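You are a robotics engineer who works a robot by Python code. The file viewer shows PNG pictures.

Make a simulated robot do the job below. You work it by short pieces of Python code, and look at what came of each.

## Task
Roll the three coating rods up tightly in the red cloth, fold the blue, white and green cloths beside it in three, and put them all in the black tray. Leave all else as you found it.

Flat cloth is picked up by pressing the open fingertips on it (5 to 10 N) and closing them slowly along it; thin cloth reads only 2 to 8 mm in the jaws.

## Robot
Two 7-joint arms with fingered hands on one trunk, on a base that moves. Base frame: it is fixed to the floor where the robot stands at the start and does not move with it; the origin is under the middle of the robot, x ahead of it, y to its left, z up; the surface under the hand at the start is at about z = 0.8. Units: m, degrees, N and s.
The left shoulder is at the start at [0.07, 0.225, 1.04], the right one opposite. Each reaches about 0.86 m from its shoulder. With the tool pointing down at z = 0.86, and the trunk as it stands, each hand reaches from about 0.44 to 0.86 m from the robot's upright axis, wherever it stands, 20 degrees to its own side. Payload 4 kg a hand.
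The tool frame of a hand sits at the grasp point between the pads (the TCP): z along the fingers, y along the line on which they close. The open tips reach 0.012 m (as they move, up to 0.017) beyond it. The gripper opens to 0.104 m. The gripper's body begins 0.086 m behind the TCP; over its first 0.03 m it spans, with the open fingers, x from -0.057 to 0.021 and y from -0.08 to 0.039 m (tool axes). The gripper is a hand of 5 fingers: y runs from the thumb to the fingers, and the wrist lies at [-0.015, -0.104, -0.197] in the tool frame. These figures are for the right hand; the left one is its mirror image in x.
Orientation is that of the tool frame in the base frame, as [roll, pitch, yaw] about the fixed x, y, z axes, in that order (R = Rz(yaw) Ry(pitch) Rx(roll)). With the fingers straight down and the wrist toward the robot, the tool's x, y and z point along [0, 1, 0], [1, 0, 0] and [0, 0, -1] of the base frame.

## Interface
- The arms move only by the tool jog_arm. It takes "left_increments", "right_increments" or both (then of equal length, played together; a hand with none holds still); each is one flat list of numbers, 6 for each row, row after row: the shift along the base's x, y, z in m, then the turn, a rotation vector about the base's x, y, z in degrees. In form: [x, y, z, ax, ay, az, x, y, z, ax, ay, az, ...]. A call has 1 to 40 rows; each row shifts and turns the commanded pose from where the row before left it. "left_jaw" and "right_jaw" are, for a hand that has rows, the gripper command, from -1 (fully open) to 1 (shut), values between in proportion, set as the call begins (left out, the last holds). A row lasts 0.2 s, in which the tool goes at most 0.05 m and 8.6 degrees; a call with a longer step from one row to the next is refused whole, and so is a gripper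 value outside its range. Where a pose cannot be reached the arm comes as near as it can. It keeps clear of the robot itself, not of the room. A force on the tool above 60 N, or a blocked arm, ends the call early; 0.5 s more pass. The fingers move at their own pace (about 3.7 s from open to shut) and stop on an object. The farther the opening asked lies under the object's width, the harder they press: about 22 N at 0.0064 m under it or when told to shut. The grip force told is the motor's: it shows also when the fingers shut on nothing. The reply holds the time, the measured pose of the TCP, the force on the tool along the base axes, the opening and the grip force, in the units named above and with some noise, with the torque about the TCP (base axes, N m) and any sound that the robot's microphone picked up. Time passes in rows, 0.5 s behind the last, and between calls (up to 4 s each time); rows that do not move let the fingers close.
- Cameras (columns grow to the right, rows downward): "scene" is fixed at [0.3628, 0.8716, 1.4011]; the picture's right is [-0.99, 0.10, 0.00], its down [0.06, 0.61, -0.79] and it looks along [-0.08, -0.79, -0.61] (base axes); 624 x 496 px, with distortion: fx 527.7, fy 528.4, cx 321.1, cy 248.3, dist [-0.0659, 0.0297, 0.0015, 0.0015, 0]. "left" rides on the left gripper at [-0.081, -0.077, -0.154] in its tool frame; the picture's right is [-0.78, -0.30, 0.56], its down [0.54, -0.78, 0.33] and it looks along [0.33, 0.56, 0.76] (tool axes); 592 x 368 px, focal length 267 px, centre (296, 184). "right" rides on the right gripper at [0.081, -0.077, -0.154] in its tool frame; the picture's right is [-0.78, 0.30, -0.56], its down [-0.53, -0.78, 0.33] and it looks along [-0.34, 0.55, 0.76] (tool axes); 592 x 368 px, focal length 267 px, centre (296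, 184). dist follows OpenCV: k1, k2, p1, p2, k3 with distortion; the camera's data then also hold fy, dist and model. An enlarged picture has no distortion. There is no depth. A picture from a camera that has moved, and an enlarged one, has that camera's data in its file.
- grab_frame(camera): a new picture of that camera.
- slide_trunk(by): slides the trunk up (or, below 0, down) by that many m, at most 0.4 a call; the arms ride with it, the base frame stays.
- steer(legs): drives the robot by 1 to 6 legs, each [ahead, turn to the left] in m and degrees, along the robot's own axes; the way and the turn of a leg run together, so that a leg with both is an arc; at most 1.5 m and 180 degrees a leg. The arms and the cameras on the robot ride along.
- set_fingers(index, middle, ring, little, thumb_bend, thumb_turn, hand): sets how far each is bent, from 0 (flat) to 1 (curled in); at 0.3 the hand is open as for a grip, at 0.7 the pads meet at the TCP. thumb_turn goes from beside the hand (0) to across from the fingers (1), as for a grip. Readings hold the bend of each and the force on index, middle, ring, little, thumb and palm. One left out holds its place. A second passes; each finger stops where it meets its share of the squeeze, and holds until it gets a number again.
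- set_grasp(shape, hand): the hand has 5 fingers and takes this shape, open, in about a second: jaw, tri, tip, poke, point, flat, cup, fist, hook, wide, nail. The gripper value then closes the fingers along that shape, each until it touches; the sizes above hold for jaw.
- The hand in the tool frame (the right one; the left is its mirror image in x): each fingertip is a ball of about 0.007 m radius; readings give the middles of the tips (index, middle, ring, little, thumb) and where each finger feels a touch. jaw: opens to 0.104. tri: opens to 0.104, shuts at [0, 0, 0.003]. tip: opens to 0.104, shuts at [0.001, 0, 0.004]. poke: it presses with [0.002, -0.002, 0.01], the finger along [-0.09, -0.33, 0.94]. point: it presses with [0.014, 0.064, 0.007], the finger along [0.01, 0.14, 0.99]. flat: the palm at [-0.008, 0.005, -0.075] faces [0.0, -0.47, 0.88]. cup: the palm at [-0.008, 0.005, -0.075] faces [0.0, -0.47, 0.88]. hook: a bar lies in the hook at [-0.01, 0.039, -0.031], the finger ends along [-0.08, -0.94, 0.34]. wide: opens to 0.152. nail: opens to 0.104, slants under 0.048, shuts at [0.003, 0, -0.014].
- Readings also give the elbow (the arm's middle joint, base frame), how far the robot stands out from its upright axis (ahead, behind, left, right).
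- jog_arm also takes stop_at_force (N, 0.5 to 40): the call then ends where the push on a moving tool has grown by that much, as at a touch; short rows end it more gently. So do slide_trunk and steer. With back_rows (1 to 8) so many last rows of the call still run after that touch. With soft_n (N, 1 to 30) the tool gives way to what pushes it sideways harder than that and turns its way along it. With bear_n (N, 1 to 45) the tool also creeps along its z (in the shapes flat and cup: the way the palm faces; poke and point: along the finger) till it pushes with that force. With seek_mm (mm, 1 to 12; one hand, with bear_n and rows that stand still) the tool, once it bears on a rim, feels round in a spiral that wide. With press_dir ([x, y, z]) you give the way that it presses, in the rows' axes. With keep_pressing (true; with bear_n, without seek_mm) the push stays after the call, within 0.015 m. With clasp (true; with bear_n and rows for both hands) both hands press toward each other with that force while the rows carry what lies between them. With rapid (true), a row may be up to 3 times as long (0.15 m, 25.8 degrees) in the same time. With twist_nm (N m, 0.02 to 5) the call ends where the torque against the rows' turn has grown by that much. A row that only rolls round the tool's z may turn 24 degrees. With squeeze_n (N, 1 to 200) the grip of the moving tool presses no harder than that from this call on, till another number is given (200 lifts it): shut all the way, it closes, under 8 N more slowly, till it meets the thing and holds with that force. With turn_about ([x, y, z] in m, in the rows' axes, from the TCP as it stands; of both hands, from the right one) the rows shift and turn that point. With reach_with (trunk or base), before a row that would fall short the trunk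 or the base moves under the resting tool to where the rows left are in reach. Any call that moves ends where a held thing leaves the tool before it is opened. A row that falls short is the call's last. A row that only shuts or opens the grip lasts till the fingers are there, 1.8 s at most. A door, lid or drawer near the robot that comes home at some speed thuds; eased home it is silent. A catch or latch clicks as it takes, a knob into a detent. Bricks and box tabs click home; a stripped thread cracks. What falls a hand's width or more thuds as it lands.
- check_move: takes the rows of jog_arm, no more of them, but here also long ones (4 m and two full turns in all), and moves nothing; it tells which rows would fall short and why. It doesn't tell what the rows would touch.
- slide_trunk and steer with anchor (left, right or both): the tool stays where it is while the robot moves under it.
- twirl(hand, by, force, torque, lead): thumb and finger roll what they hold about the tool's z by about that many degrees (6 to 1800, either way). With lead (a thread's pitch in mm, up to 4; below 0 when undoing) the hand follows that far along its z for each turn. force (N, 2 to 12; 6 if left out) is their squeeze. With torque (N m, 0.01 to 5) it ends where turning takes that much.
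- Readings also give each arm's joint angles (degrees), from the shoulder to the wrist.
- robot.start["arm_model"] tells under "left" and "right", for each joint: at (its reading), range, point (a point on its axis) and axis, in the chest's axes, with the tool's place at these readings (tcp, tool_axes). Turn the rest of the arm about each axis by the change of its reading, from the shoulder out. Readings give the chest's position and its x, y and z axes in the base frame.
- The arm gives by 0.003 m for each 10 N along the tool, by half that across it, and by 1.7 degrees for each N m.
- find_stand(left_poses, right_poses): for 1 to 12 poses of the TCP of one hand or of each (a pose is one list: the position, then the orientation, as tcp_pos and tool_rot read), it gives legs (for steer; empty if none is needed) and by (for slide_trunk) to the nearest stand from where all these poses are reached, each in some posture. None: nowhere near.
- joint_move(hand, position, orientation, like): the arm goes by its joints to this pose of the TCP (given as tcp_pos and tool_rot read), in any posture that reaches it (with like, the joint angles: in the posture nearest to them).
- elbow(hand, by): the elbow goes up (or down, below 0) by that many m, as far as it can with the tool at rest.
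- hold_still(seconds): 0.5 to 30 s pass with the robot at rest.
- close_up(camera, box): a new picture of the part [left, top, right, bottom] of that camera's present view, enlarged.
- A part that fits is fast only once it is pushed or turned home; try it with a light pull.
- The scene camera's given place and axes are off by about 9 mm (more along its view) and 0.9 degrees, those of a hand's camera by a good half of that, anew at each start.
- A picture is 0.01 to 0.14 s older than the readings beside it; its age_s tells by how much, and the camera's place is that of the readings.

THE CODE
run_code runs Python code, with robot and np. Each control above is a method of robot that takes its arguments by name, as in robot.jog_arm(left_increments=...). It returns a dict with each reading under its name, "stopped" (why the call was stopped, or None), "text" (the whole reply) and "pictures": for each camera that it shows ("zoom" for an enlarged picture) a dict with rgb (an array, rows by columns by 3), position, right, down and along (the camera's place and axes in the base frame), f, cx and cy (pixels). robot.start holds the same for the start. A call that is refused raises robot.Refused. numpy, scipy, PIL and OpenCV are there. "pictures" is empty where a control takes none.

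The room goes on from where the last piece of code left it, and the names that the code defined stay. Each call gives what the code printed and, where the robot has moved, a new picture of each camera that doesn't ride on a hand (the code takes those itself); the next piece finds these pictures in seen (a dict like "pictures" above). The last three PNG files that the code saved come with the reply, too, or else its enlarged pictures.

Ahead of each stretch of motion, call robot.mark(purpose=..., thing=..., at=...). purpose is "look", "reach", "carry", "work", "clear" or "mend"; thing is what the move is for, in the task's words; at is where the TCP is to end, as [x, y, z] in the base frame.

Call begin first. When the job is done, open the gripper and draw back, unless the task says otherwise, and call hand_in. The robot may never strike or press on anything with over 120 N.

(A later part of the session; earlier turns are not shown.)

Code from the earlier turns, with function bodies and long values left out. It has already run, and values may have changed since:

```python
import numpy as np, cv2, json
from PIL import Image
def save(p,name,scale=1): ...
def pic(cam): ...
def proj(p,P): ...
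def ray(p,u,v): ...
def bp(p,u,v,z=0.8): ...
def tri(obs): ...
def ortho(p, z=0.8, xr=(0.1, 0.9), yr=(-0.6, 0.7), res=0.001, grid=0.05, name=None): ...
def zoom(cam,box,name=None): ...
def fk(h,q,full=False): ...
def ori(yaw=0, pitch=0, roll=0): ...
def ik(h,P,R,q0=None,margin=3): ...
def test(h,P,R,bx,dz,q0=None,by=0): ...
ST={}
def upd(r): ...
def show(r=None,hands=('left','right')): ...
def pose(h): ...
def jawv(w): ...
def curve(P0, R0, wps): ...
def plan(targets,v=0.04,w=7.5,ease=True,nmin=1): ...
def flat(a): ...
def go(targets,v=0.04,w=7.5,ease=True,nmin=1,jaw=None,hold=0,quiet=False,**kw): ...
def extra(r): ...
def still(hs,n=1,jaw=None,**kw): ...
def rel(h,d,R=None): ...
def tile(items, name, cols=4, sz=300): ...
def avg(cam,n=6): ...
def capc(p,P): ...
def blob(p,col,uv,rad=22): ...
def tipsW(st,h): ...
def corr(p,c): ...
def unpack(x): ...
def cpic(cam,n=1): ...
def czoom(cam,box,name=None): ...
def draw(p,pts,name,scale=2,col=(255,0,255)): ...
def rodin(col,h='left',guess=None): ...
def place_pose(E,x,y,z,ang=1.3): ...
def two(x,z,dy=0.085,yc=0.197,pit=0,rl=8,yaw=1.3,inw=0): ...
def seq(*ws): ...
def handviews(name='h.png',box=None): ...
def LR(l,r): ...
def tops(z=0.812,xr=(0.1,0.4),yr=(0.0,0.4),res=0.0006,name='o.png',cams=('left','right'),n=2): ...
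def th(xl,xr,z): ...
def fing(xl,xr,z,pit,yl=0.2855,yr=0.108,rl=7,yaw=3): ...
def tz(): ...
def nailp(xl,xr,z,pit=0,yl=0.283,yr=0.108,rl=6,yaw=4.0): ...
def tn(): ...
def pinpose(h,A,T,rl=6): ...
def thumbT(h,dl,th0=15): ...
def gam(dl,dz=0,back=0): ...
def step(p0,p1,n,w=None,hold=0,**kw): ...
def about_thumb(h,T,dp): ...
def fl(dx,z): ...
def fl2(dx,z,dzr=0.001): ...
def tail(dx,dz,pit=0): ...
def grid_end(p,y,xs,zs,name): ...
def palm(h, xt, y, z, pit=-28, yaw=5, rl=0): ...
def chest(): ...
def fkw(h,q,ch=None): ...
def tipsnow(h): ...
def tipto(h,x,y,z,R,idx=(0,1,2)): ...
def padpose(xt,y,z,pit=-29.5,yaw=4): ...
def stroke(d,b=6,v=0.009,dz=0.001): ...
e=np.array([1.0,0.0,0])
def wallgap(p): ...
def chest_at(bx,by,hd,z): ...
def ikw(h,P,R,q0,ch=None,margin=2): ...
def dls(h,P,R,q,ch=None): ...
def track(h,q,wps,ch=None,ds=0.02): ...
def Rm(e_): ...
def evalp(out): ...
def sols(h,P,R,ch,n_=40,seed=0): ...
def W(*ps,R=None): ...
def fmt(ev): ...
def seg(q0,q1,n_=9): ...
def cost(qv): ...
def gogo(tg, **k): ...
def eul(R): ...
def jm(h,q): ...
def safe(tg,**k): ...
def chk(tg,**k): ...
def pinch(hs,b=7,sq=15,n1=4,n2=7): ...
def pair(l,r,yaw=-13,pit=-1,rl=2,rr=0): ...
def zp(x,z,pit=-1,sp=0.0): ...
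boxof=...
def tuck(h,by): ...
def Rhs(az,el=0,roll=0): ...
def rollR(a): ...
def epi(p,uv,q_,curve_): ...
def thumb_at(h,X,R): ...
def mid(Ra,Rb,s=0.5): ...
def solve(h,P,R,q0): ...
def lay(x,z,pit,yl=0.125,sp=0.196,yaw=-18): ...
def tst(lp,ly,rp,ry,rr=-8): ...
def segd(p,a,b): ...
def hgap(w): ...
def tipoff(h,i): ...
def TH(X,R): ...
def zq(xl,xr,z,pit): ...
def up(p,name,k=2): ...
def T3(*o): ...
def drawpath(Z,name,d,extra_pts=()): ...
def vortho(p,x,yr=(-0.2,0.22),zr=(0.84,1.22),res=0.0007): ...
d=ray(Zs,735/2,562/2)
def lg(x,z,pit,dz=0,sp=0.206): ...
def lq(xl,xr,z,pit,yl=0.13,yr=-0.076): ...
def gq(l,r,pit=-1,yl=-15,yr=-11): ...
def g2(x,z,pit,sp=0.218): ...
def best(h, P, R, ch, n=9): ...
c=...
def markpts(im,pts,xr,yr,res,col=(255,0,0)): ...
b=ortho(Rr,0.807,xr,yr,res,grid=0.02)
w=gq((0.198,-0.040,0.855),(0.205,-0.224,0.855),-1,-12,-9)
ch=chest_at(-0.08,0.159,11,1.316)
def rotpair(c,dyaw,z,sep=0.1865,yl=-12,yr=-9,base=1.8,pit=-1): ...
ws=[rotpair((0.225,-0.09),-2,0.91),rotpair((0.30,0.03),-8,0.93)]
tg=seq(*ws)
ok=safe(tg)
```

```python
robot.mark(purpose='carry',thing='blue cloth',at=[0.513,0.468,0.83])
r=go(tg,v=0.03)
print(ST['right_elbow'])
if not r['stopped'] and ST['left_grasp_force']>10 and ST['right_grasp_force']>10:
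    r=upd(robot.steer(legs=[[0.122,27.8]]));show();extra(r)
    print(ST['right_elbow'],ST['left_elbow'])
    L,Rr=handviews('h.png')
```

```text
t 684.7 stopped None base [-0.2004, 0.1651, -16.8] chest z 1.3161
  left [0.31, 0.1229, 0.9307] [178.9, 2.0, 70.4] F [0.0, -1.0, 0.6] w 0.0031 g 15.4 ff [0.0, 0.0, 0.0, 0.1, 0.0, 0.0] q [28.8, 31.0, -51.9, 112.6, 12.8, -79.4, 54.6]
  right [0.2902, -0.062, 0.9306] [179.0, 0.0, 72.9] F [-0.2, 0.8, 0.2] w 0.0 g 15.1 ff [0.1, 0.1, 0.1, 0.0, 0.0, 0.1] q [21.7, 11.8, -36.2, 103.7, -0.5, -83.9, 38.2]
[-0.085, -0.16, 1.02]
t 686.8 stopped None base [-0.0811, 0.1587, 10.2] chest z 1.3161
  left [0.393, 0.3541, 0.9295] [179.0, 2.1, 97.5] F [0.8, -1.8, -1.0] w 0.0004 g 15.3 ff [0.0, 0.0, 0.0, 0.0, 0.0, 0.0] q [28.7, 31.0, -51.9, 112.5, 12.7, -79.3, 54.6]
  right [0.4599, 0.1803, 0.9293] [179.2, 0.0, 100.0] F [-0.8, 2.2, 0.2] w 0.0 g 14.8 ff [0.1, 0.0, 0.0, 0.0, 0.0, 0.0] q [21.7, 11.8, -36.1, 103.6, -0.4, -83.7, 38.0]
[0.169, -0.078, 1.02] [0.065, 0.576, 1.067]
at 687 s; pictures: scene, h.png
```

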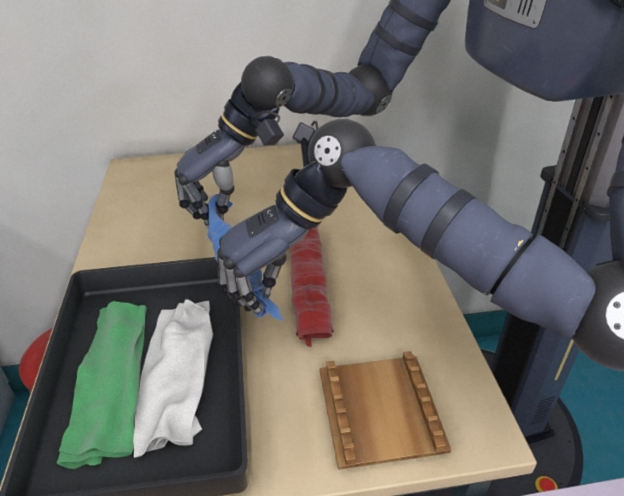

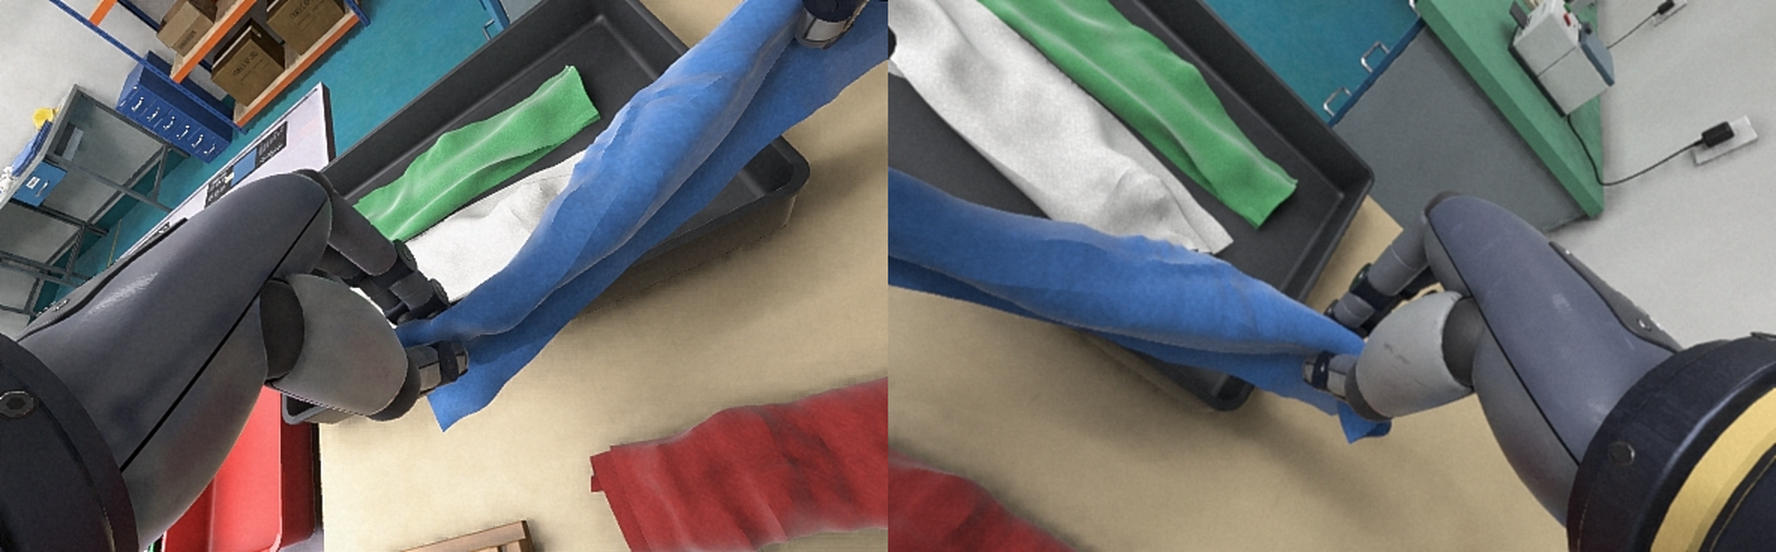

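```python
ws=[rotpair((0.46,0.325),9,0.925),rotpair((0.492,0.372),0.5,0.90),rotpair((0.497,0.374),0,0.865)]
tg=seq(*ws)
ok=safe(tg);print(ok,[hgap(w) for w in ws])
if ok:
    r=go(tg,v=0.03)
    L,Rr=handviews('h.png')
    czoom('scene',[40,250,280,496],'z.png')
```

```text
left er 0.000 mg 34 j4 wall 0.629 ez 1.08 ey 0.59..0.61 [ 40.  35. -53.  76.  46. -46.  11.]
right er 0.000 mg 15 j2 wall 0.183 ez 1.02 ey -0.06..0.04 [ 31.  -8. -40.  68. -19. -77.  62.]
every row is in reach
True [array([0.018, 0.073, 0.07 ]), array([0.018, 0.073, 0.07 ]), array([0.018, 0.073, 0.07 ])]
t 689.2 stopped None base [-0.0811, 0.1587, 10.3] chest z 1.3155
  left [0.4936, 0.4666, 0.8651] [178.7, 2.1, 78.2] F [0.5, -0.1, 0.3] w 0.0005 g 14.8 ff [0.0, 0.0, 0.1, 0.1, 0.1, 0.0] q [39.1, 34.5, -51.9, 76.6, 46.0, -45.6, 10.7]
  right [0.4994, 0.2808, 0.8656] [179.0, -0.1, 81.2] F [-0.1, 1.6, 0.4] w 0.0 g 15.0 ff [0.0, 0.0, 0.2, 0.1, 0.0, 0.1] q [38.9, -1.1, -56.5, 68.0, -5.0, -79.9, 73.0]
at 689 s; pictures: scene, h.png, z.png
```

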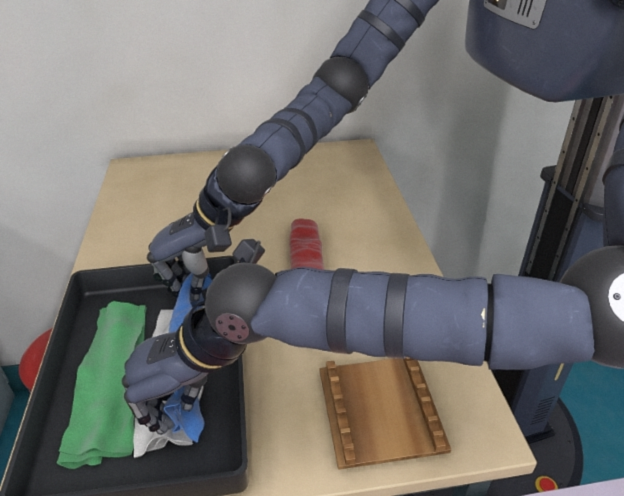

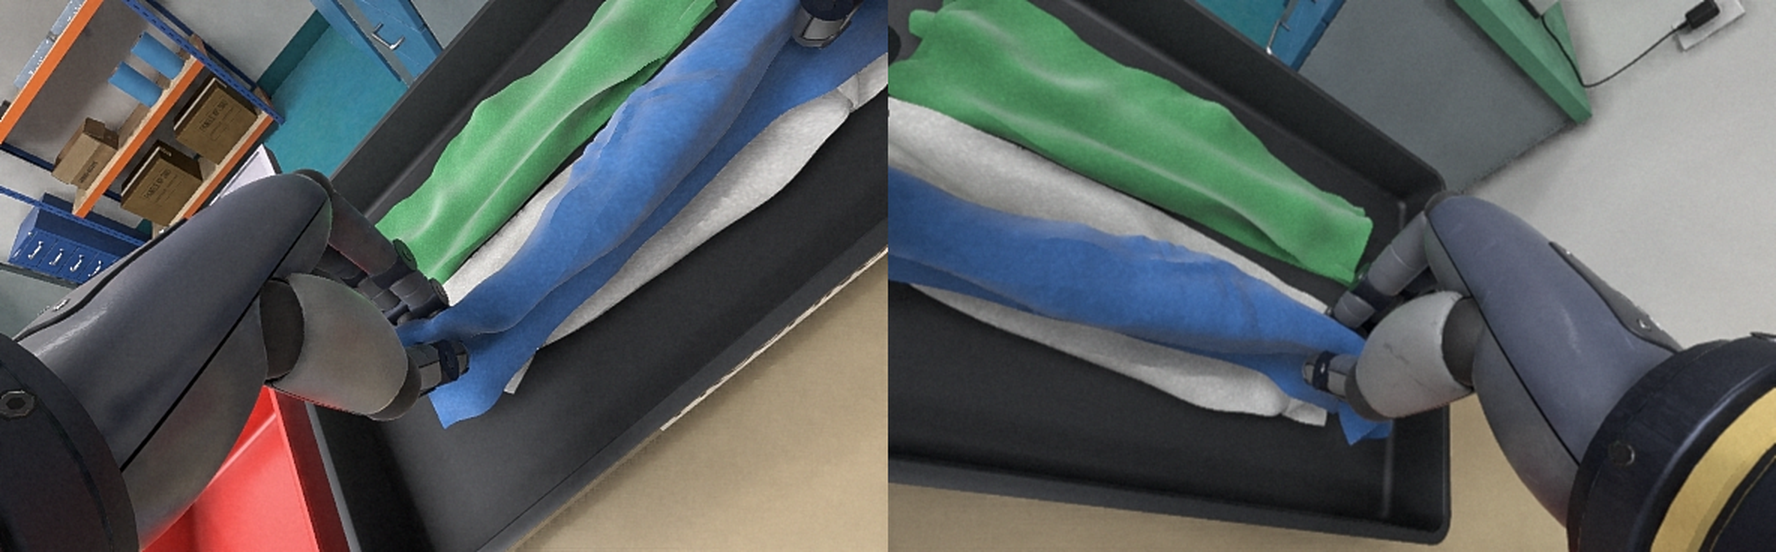

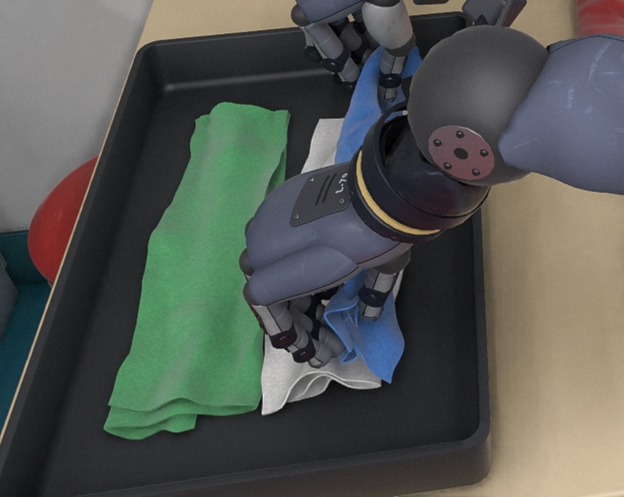

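```python
ws=[rotpair((0.503,0.374),0,0.845),rotpair((0.514,0.374),0,0.830)]
tg=seq(*ws)
ok=safe(tg)
if ok:
    r=go(tg,v=0.012)
    still(['left','right'],5,bear_n=5,press_dir=[0,0,-1])
    for h in ('left','right'): print(h,tipsW(ST,h).round(3).tolist())
    L,Rr=handviews('h.png')
    czoom('scene',[40,250,280,496],'z.png')
```

```text
left er 0.000 mg 52 j2 wall 0.628 ez 1.10 ey 0.58..0.59 [ 40.  29. -53.  65.  48. -41.   5.]
right er 0.000 mg 19 j2 wall 0.183 ez 1.07 ey 0.02..0.03 [ 40.  -4. -57.  57.  -6. -72.  75.]
every row is in reach
t 690.7 stopped None base [-0.0811, 0.1587, 10.3] chest z 1.3158
  left [0.5105, 0.4669, 0.8321] [179.1, 1.7, 77.7] F [-0.9, -1.7, 3.4] w 0.0005 g 15.3 ff [0.1, 0.0, 0.0, 0.1, 0.0, 0.0] q [40.5, 29.6, -53.3, 65.6, 48.3, -41.0, 4.6]
  right [0.5169, 0.281, 0.8305] [179.0, -0.1, 80.7] F [-1.2, 2.1, 2.0] w 0.0 g 14.7 ff [0.0, 0.1, 0.1, 0.0, 0.1, 0.0] q [43.5, -1.8, -64.2, 56.5, 0.4, -71.9, 79.2]
t 692.0 stopped None base [-0.0811, 0.1587, 10.3] chest z 1.3158
  left [0.5107, 0.4668, 0.8304] [179.1, 1.7, 77.7] F [-0.7, -1.6, 3.4] w 0.0005 g 15.1 ff [0.1, 0.0, 0.0, 0.0, 0.0, 0.1] q [40.5, 29.4, -53.3, 65.3, 48.3, -40.7, 4.5]
  right [0.5165, 0.2808, 0.8274] [179.0, -0.1, 80.7] F [-0.2, 2.1, 3.2] w 0.0 g 14.9 ff [0.0, 0.0, 0.1, 0.0, 0.0, 0.0] q [43.3, -1.9, -64.2, 55.9, 0.2, -71.4, 79.3]
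left [[0.517, 0.462, 0.825], [0.52, 0.476, 0.826], [0.517, 0.494, 0.829], [0.52, 0.508, 0.841], [0.498, 0.47, 0.827]]
right [[0.518, 0.282, 0.824], [0.518, 0.269, 0.825], [0.512, 0.253, 0.826], [0.511, 0.238, 0.84], [0.503, 0.282, 0.825]]
at 692 s; pictures: scene, h.png, z.png
```

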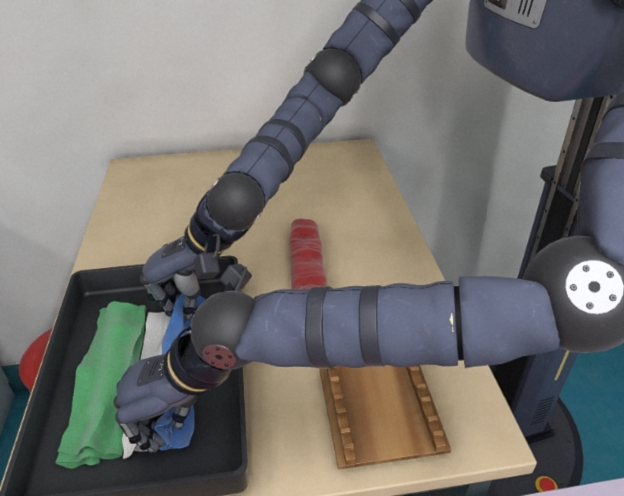

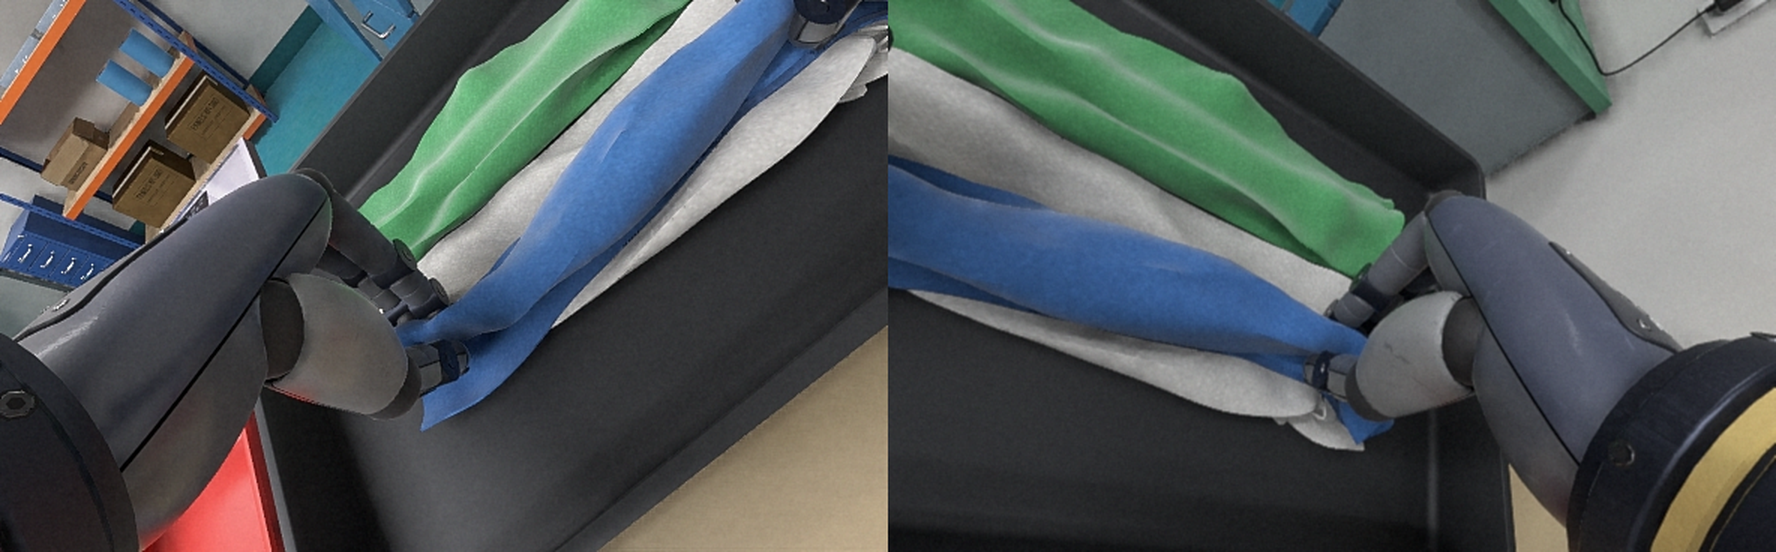

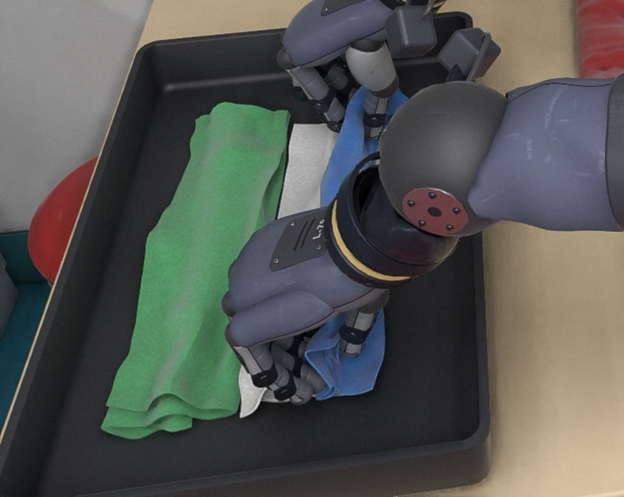

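```python
robot.mark(purpose='work',thing='blue cloth',at=[0.50,0.467,0.827])
rows=[[0,0,0,0,0,0]]*1+[[-0.0015,0,0,0,0,0]]*8
a=np.array(rows,float).ravel().tolist()
r=upd(robot.jog_arm(left_increments=a,right_increments=a,left_jaw=jawv(0.05),right_jaw=jawv(0.05),bear_n=5,press_dir=[0,0,-1]));show();extra(r)
for h in ('left','right'): print(h,tipsW(ST,h).round(3).tolist())
L,Rr=handviews('h.png')
czoom('scene',[40,250,280,496],'z.png')
```

```text
t 695.2 stopped None base [-0.0811, 0.1587, 10.3] chest z 1.3158
  left [0.5005, 0.4672, 0.8203] [178.6, 1.6, 77.7] F [0.8, -0.1, 4.1] w 0.05 g 0.1 ff [0.0, 0.0, 0.0, 0.0, 0.0, 0.0] q [38.4, 30.2, -53.1, 66.8, 46.9, -39.3, 5.5]
  right [0.5046, 0.2804, 0.8193] [179.0, 0.0, 80.7] F [2.7, -0.2, 1.3] w 0.05 g 0.1 ff [0.0, 0.0, 0.0, 0.0, 0.0, 0.0] q [41.7, -1.5, -64.8, 57.5, -1.0, -72.0, 80.4]
left [[0.531, 0.454, 0.818], [0.534, 0.47, 0.816], [0.537, 0.487, 0.821], [0.543, 0.501, 0.833], [0.468, 0.474, 0.816]]
right [[0.537, 0.281, 0.816], [0.535, 0.264, 0.816], [0.532, 0.248, 0.819], [0.532, 0.233, 0.832], [0.471, 0.286, 0.815]]
at 695 s; pictures: scene, h.png, z.png
```

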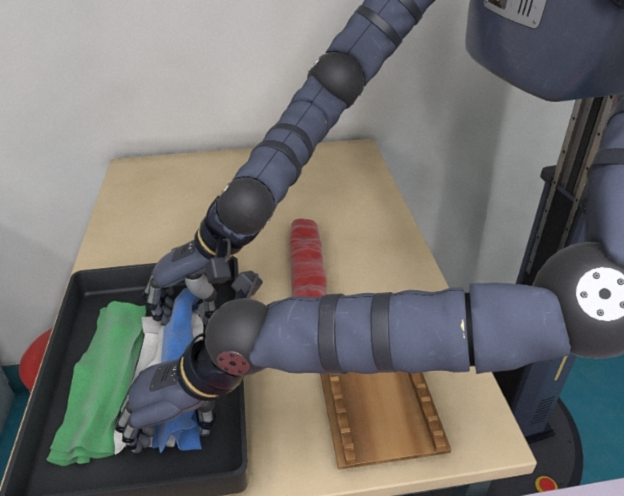

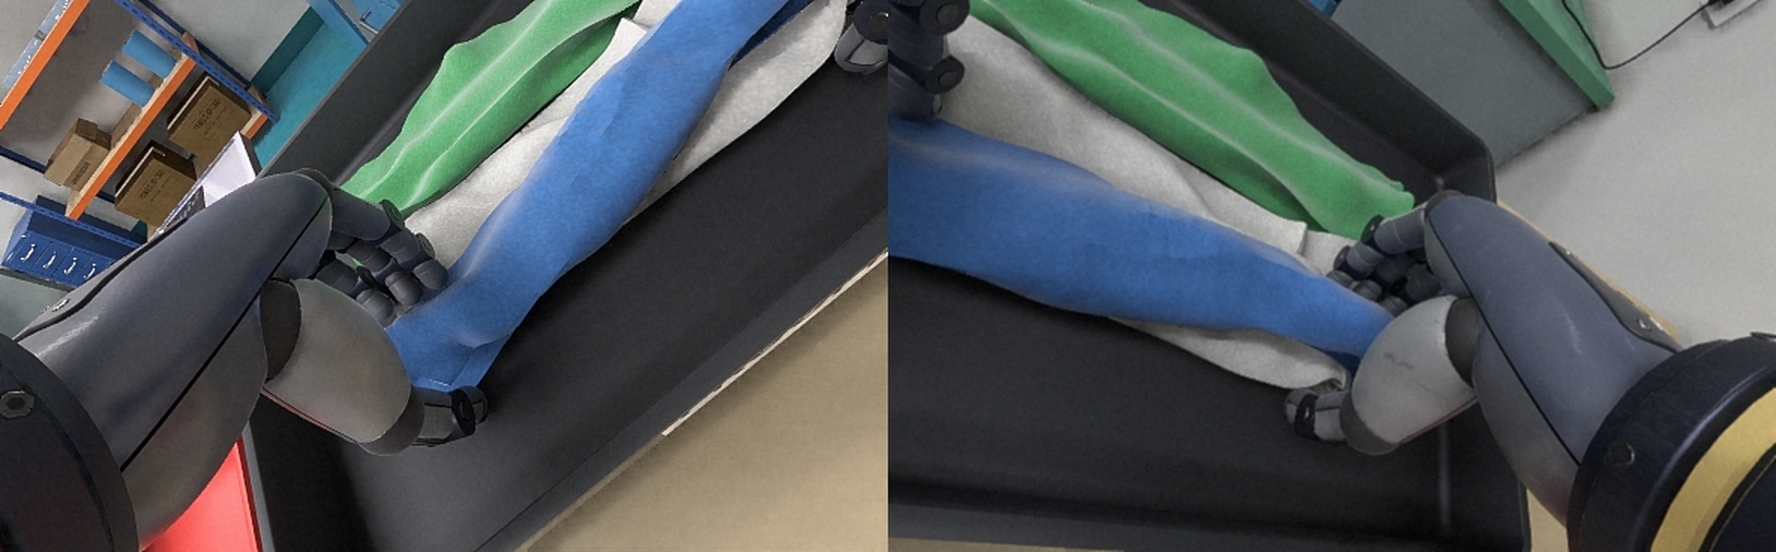

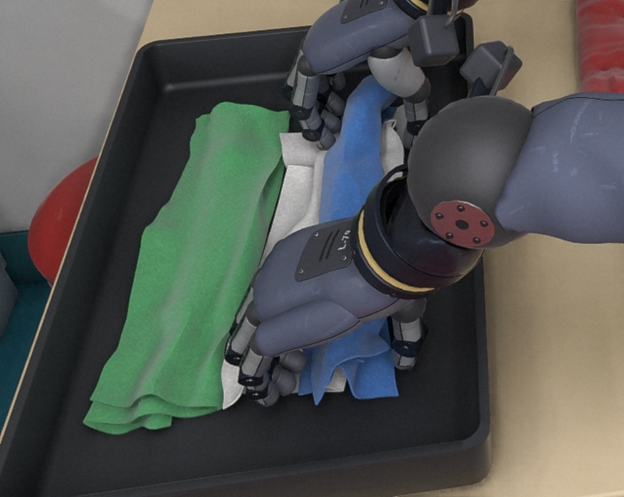

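```python
robot.mark(purpose='clear',thing='blue cloth',at=[0.47,0.45,0.925])
ws=[gq((0.5005,0.467,0.85),(0.5046,0.2805,0.85),-1,-12,-9),gq((0.485,0.455,0.91),(0.495,0.268,0.91),-1,-10,-7)]
tg=seq(*ws)
if safe(tg):
    gogo(tg,v=0.025)
    L,Rr=handviews('h.png')
    Z=czoom('scene',[40,250,280,496],'z.png')
    xr=(0.42,0.69);yr=(0.2,0.55)
    Image.fromarray(np.hstack([ortho(L,0.82,xr,yr,0.0005,grid=0.02),ortho(Rr,0.82,xr,yr,0.0005,grid=0.02)])).save('o.png')
```

```text
left er 0.000 mg 54 j2 wall 0.628 ez 1.10 ey 0.58..0.61 [ 40.  37. -50.  86.  43. -54.  18.]
right er 0.000 mg 22 j2 wall 0.183 ez 1.08 ey -0.02..0.01 [ 44.   5. -62.  78.   4. -86.  74.]
every row is in reach
t 696.7 stopped None base [-0.0811, 0.1587, 10.3] chest z 1.3166
  left [0.4835, 0.4557, 0.9068] [179.4, 2.3, 79.9] F [-0.1, 0.8, -0.5] w 0.0502 g 0.0 ff [0.1, 0.1, 0.0, 0.0, 0.1, 0.1] q [39.4, 36.5, -50.1, 85.5, 43.0, -53.5, 17.7]
  right [0.4951, 0.2676, 0.9095] [178.8, -0.1, 83.0] F [0.4, 1.0, 0.3] w 0.05 g 0.0 ff [0.0, 0.0, 0.1, 0.1, 0.0, 0.1] q [43.7, 5.3, -62.0, 78.4, 3.4, -86.2, 74.5]
at 697 s; pictures: scene, h.png, z.png, o.png
```

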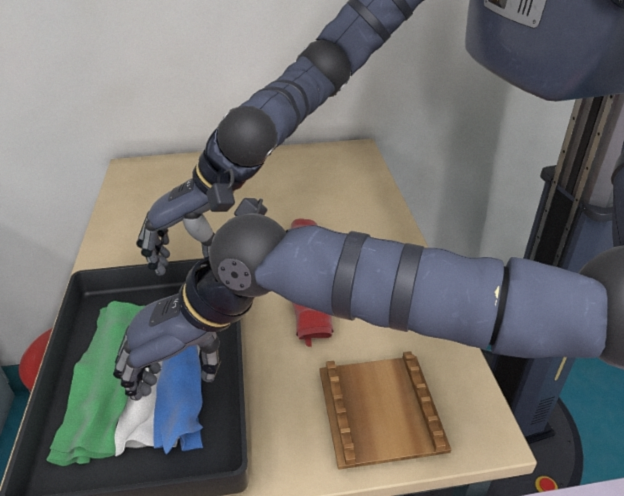

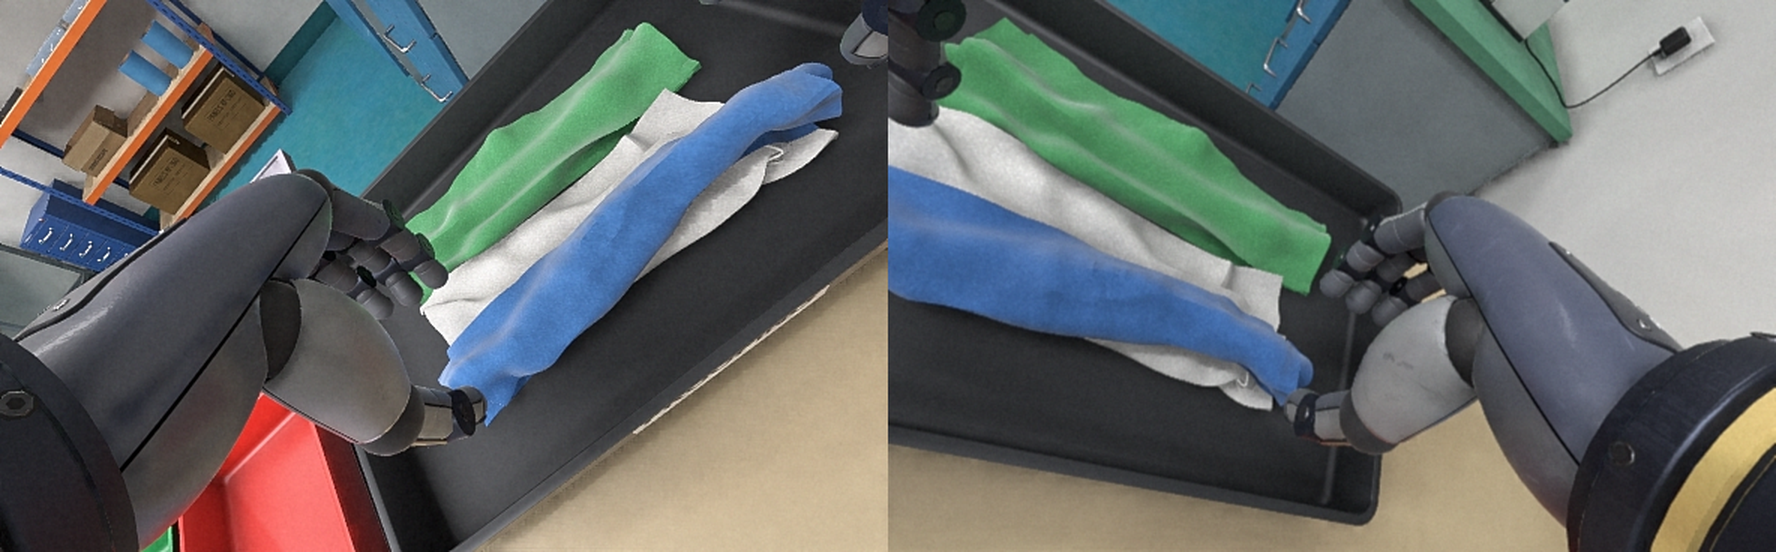

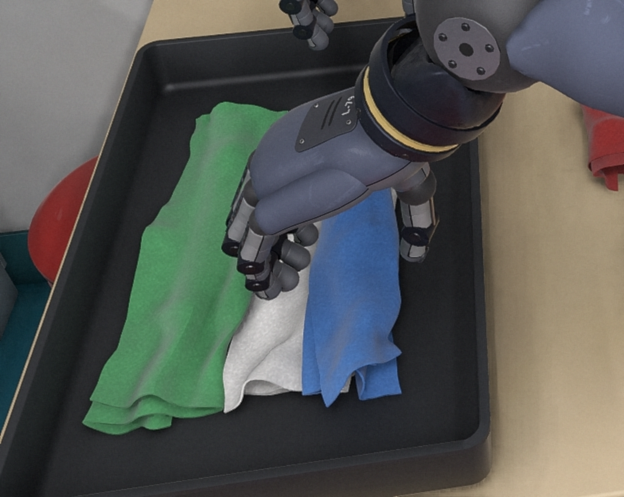

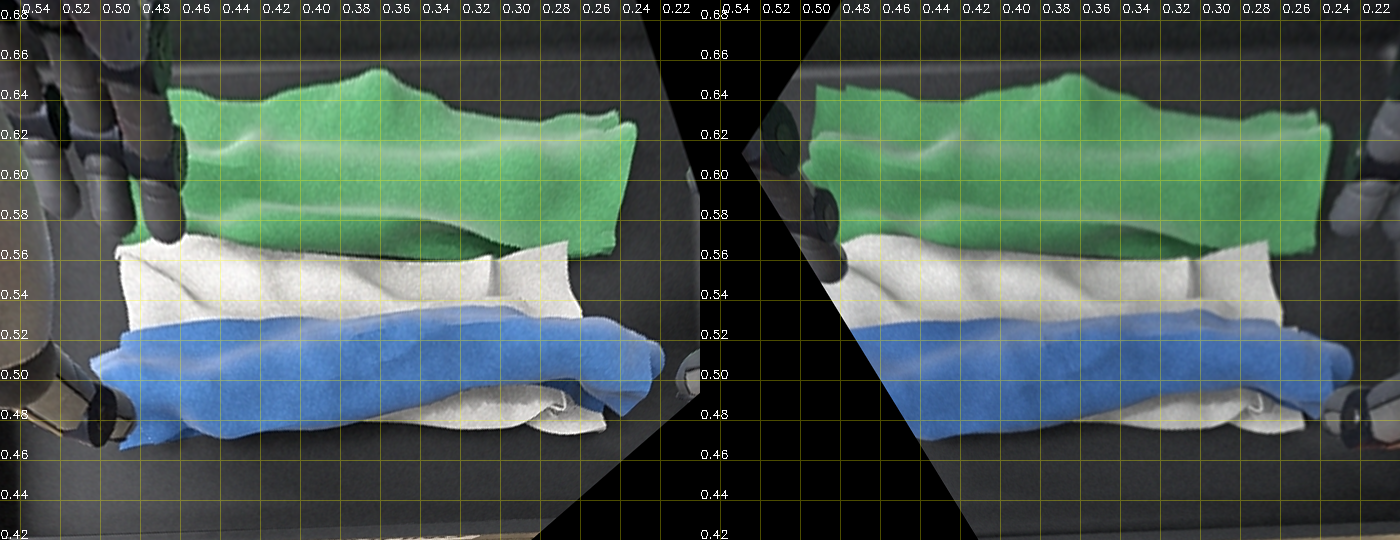

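```python
a=czoom('scene',[140,390,220,460],'z1.png')
print(boxof(L,[0.505,0.26,0.825],0.05),boxof(Rr,[0.505,0.27,0.825],0.05))
b=czoom('left',boxof(L,[0.505,0.275,0.825],0.06))
c=czoom('right',boxof(Rr,[0.505,0.28,0.825],0.06))
d=czoom('left',boxof(L,[0.495,0.45,0.825],0.06))
e=czoom('left',boxof(L,[0.495,0.37,0.825],0.06))
def enh(x,g=0.7): return (255*(x/255.)**g).astype(np.uint8)
print([x['rgb'].shape for x in (b,c,d,e)])
def rs(x): return cv2.resize(x['rgb'],(740,460),interpolation=cv2.INTER_CUBIC)
Image.fromarray(np.vstack([np.hstack([rs(b),rs(c)]),np.hstack([rs(d),rs(e)])])).save('z2.png')
```

```text
[508, 78, 509, 78] [245, 235, 245, 235]
Traceback (most recent call last):
  File "code251", line 3, in <module>
    b=czoom('left',boxof(L,[0.505,0.275,0.825],0.06))
  File "code11", line 8, in czoom
    p=zoom(cam,box,name);return corr(p,CAL[cam[0].upper()])
  File "code3", line 5, in zoom
    r=robot.close_up(camera=cam,box=[int(b) for b in box]); p=r['pictures']['zoom']
Refused: the box must be [left, top, right, bottom]
at 697 s; pictures: z1.png
```

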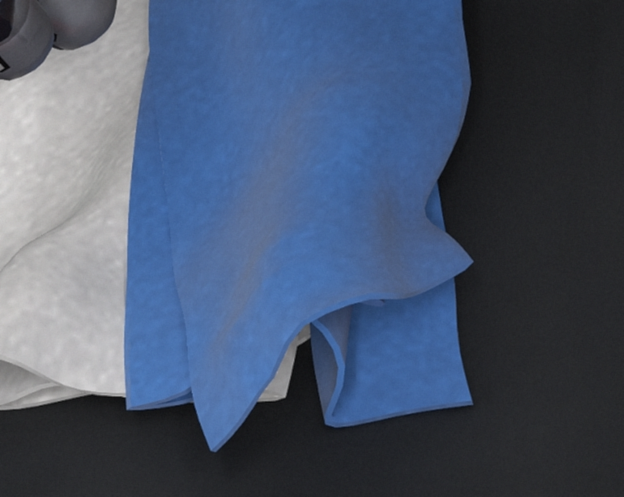

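```python
b=czoom('left',boxof(L,[0.505,0.275,0.825],62))
c=czoom('right',boxof(Rr,[0.505,0.28,0.825],70))
d=czoom('left',boxof(L,[0.495,0.45,0.825],70))
e=czoom('left',boxof(L,[0.495,0.37,0.825],80))
def enh(x,g=0.7): return (255*(x/255.)**g).astype(np.uint8)
print([x['rgb'].shape for x in (b,c,d,e)])
def rs(x): return cv2.resize(x['rgb'],(740,460),interpolation=cv2.INTER_CUBIC)
Image.fromarray(np.vstack([np.hstack([rs(b),rs(c)]),np.hstack([rs(d),rs(e)])])).save('z2.png')
```

```text
[(368, 592, 3), (368, 592, 3), (368, 592, 3), (368, 592, 3)]
at 697 s; pictures: z2.png
```

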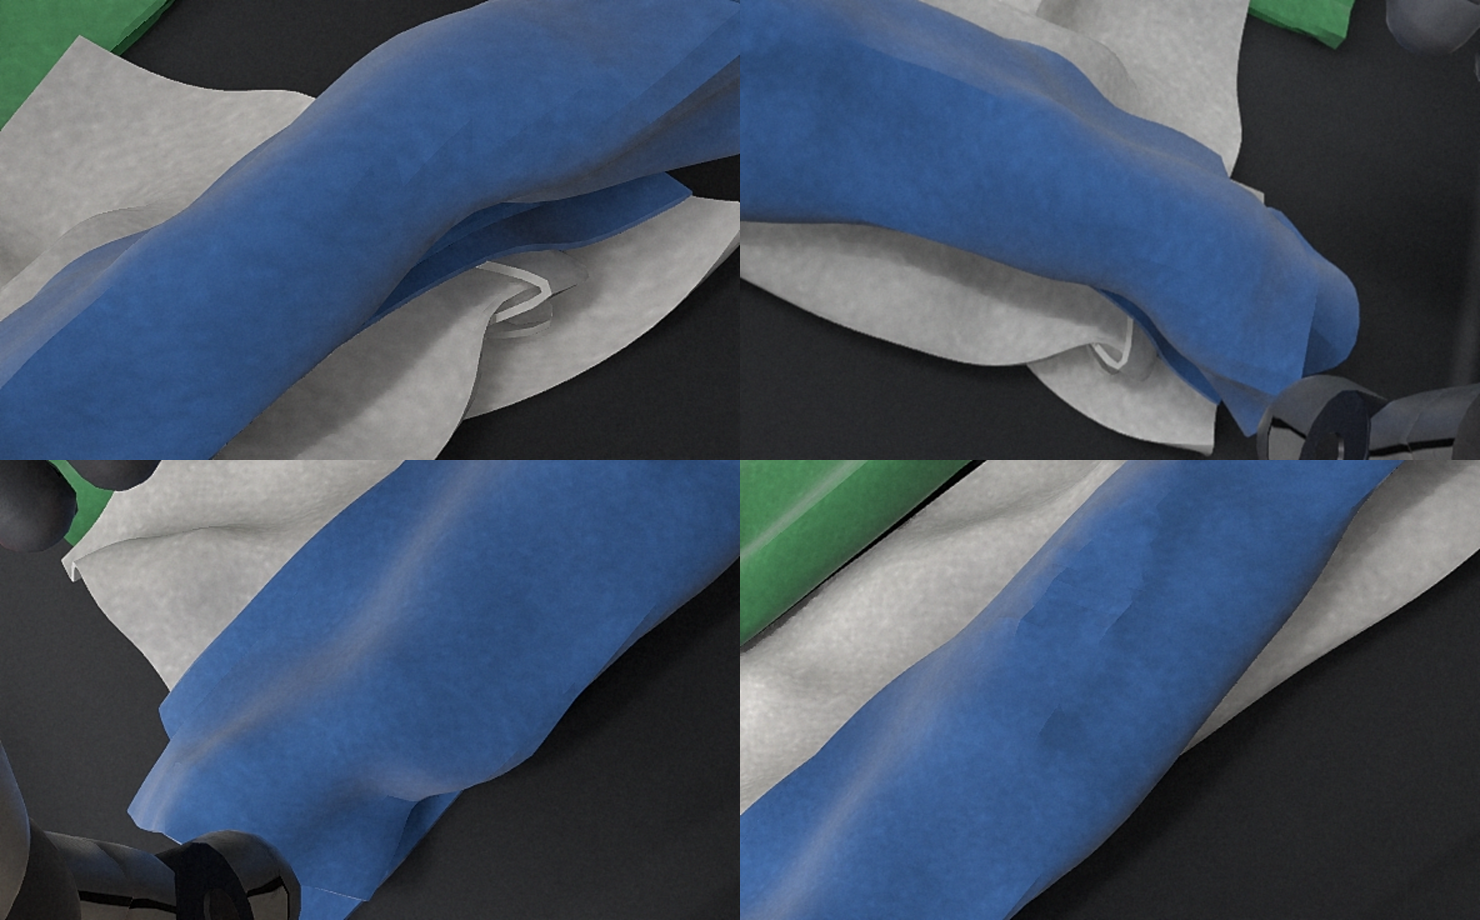

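```python
for (bx,by,hd,cz) in [(-0.081,0.159,10.3,1.316),(-0.081,0.159,0,1.316),(-0.11,0.154,10.3,1.316),(-0.14,0.148,10.3,1.316),(-0.03,0.168,10.3,1.316),(-0.081,0.159,10.3,1.26)]:
    ch=chest_at(bx,by,hd,cz);print(bx,by,hd,cz)
    for nm,g in (('pick',gq((0.306,0.293,0.815),(0.312,0.116,0.815),-1,-12,-9)),('up',gq((0.33,0.293,0.9),(0.336,0.116,0.9),-1,-12,-9)),('place',gq((0.603,0.465,0.83),(0.609,0.288,0.83),-1,-12,-9))):
        print('  ',nm,[best(h,g[h][0],g[h][1],ch) for h in g],hgap(g)[0])
```

```text
-0.081 0.159 10.3 1.316
   pick [(34, 4, 0.743, [-4.0, 17.0, -35.0, 110.0, 2.0, -59.0, 19.0], [-0.07, 0.48, 1.0]), (28, 2, 0.184, [-16.0, 5.0, -29.0, 113.0, -33.0, -72.0, 51.0], [-0.04, -0.08, 0.99])] 0.011
   up [(25, 4, 0.75, [4.0, 18.0, -35.0, 119.0, 7.0, -75.0, 20.0], [-0.03, 0.49, 1.0]), (21, 4, 0.18, [-7.0, 7.0, -32.0, 123.0, -27.0, -89.0, 46.0], [0.01, -0.08, 0.99])] 0.011
   place [(22, 4, 0.734, [54.0, 9.0, -40.0, 24.0, 57.0, -37.0, -26.0], [0.21, 0.48, 1.14]), None] 0.011
-0.081 0.159 0 1.316
   pick [(29, 4, 0.759, [-13.0, 21.0, -26.0, 115.0, 0.0, -57.0, 24.0], [-0.06, 0.5, 1.01]), (23, 2, 0.211, [-11.0, -0.0, -34.0, 107.0, -33.0, -70.0, 45.0], [-0.06, -0.05, 0.99])] 0.011
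   up [(18, 4, 0.766, [-5.0, 23.0, -25.0, 126.0, 6.0, -74.0, 24.0], [-0.02, 0.5, 1.01]), (24, 2, 0.202, [-2.0, 1.0, -38.0, 116.0, -27.0, -87.0, 41.0], [-0.0, -0.06, 0.99])] 0.011
   place [(46, 4, 0.773, [41.0, 26.0, -33.0, 48.0, 50.0, -42.0, -12.0], [0.2, 0.52, 1.1]), None] 0.011
-0.11 0.154 10.3 1.316
   pick [(39, 4, 0.733, [0.0, 16.0, -34.0, 105.0, 5.0, -59.0, 17.0], [-0.08, 0.47, 1.0]), (26, 2, 0.191, [-11.0, 3.0, -28.0, 109.0, -30.0, -72.0, 49.0], [-0.04, -0.07, 0.99])] 0.011
   up [(30, 4, 0.741, [8.0, 16.0, -34.0, 114.0, 10.0, -74.0, 18.0], [-0.03, 0.48, 1.0]), (25, 4, 0.187, [-2.0, 5.0, -30.0, 119.0, -25.0, -88.0, 45.0], [0.01, -0.07, 0.99])] 0.011
   place [None, None] 0.011
-0.14 0.148 10.3 1.316
   pick [(37, 2, 0.723, [4.0, 14.0, -33.0, 100.0, 8.0, -59.0, 14.0], [-0.08, 0.46, 1.0]), (25, 2, 0.194, [-6.0, 2.0, -27.0, 105.0, -28.0, -72.0, 49.0], [-0.04, -0.07, 0.99])] 0.011
   up [(35, 4, 0.732, [12.0, 15.0, -33.0, 109.0, 12.0, -73.0, 16.0], [-0.04, 0.47, 1.01]), (27, 2, 0.192, [2.0, 4.0, -28.0, 114.0, -23.0, -87.0, 44.0], [0.0, -0.07, 0.99])] 0.011
   place [None, None] 0.011
-0.03 0.168 10.3 1.316
   pick [(28, 4, 0.759, [-11.0, 20.0, -37.0, 116.0, -3.0, -58.0, 23.0], [-0.06, 0.5, 1.01]), (26, 4, 0.17, [-23.0, 7.0, -32.0, 118.0, -37.0, -71.0, 55.0], [-0.03, -0.09, 1.01])] 0.011
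   up [(17, 4, 0.763, [-3.0, 20.0, -37.0, 127.0, 2.0, -75.0, 23.0], [-0.02, 0.5, 1.0]), (14, 4, 0.164, [-14.0, 10.0, -36.0, 130.0, -31.0, -89.0, 50.0], [0.03, -0.1, 0.99])] 0.011
   place [(41, 2, 0.784, [40.0, 18.0, -37.0, 54.0, 43.0, -45.0, -9.0], [0.2, 0.53, 1.08]), (16, 2, 0.308, [45.0, -7.0, -54.0, 45.0, -5.0, -65.0, 72.0], [0.3, 0.06, 1.09])] 0.011
-0.081 0.159 10.3 1.26
   pick [(25, 4, 0.752, [-1.0, 19.0, -35.0, 119.0, 4.0, -69.0, 20.0], [-0.06, 0.49, 0.94]), (22, 4, 0.175, [-12.0, 7.0, -32.0, 122.0, -30.0, -83.0, 49.0], [-0.02, -0.09, 0.94])] 0.011
   up [(18, 4, 0.754, [10.0, 18.0, -35.0, 126.0, 10.0, -85.0, 22.0], [0.0, 0.49, 0.95]), (14, 4, 0.181, [-0.0, 8.0, -34.0, 130.0, -25.0, -101.0, 45.0], [0.05, -0.08, 0.93])] 0.011
   place [(38, 2, 0.764, [51.0, 15.0, -38.0, 43.0, 48.0, -48.0, -13.0], [0.19, 0.51, 1.07]), (12, 2, 0.327, [55.0, -11.0, -53.0, 33.0, 2.0, -63.0, 67.0], [0.28, 0.08, 1.09])] 0.011
at 697 s; pictures: none, as the robot has not moved
```

```python
ws=[gq((0.40,0.375,0.915),(0.408,0.193,0.915),-1,-10,-7),gq((0.315,0.30,0.89),(0.321,0.122,0.89),-1,-8,-4),gq((0.306,0.293,0.865),(0.312,0.116,0.865),-1,-8,-4)]
tg=seq(*ws)
ok=safe(tg);print(ok,[hgap(w) for w in ws])
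```

```text
left er 0.000 mg 25 j4 wall 0.594 ez 1.04 ey 0.57..0.61 [ 16.  32. -59. 117.   4. -68.  49.]
right er 0.000 mg 18 j6 wall 0.057 ez 1.05 ey -0.20..-0.03 [ 20.  35. -69. 121.  -8. -92.  85.]
every row is in reach
True [array([0.012, 0.069, 0.066]), array([0.003, 0.066, 0.063]), array([0.003, 0.065, 0.062])]
at 697 s; pictures: scene
```

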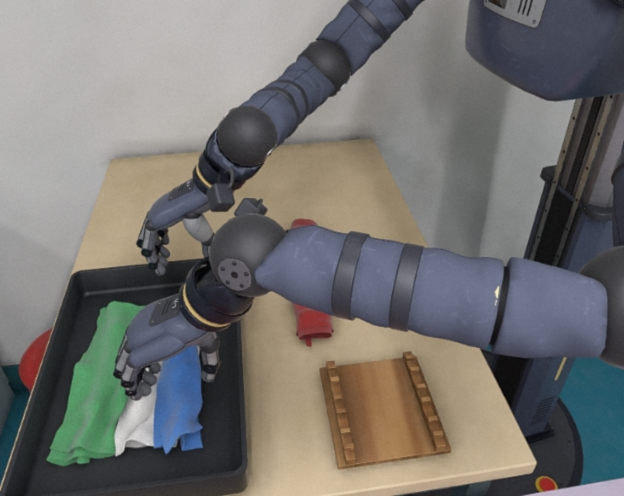

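```python
def gr(l,r,pit=-1,yl=-6,yr=-3,rl=-4,rr=2): return LR((np.array(l,float),ori(yl,pit,rl)),(np.array(r,float),ori(yr,pit,rr)))
ws=[gr((0.40,0.375,0.915),(0.408,0.193,0.915),yl=-9,yr=-6,rl=-3,rr=1),gr((0.315,0.30,0.89),(0.321,0.122,0.89)),gr((0.306,0.293,0.865),(0.312,0.116,0.865))]
tg=seq(*ws)
ok=safe(tg);print(ok,[hgap(w) for w in ws])
if ok and min(hgap(w)[0] for w in ws)>0.006:
    robot.mark(purpose='reach',thing='red cloth roll with the rods',at=[0.306,0.293,0.814])
    gogo(tg,v=0.035,jaw={'left':jawv(0.078),'right':jawv(0.078)})
    print(ST['right_elbow'],ST['left_elbow'])
    L,Rr=handviews('h.png')
    S=cpic('scene');up(S,'s.png')
    xr=(0.24,0.38);yr=(0.02,0.38);res=0.0004
    a=ortho(L,0.812,xr,yr,res,grid=0.02);b=ortho(Rr,0.812,xr,yr,res,grid=0.02)
    for im in (a,b):
        markpts(im,tipsW(ST,'left'),xr,yr,res);markpts(im,tipsW(ST,'right'),xr,yr,res)
    Image.fromarray(np.vstack([a,b])).save('o.png')
    for h in ('left','right'): print(h,tipsW(ST,h).round(3).tolist())
```

```text
left er 0.000 mg 24 j4 wall 0.597 ez 1.04 ey 0.57..0.61 [ 15.  32. -58. 117.   4. -68.  51.]
right er 0.000 mg 20 j4 wall 0.049 ez 1.05 ey -0.21..-0.03 [ 19.  36. -68. 122.  -7. -89.  85.]
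every row is in reach
True [array([0.013, 0.074, 0.071]), array([0.009, 0.075, 0.073]), array([0.008, 0.074, 0.072])]
t 699.1 stopped None base [-0.0811, 0.1587, 10.3] chest z 1.3156
  left [0.3058, 0.2928, 0.8647] [179.2, 3.8, 84.0] F [1.2, 2.6, 1.4] w 0.0783 g 0.1 ff [0.1, 0.0, 0.1, 0.0, 0.0, 0.1] q [16.0, 32.3, -58.2, 117.1, 4.5, -68.3, 51.4]
  right [0.3125, 0.116, 0.865] [178.9, -1.6, 87.0] F [-0.4, 0.4, 2.7] w 0.0779 g 0.1 ff [0.0, 0.1, 0.1, 0.0, 0.0, 0.0] q [18.4, 35.7, -67.9, 122.2, -7.7, -89.2, 84.6]
[0.151, -0.205, 1.054] [0.004, 0.571, 1.042]
left [[0.351, 0.281, 0.862], [0.352, 0.298, 0.861], [0.355, 0.316, 0.863], [0.358, 0.331, 0.877], [0.259, 0.296, 0.861]]
right [[0.359, 0.12, 0.862], [0.358, 0.103, 0.861], [0.358, 0.086, 0.864], [0.358, 0.07, 0.879], [0.266, 0.118, 0.861]]
at 699 s; pictures: scene, h.png, s.png, o.png
```

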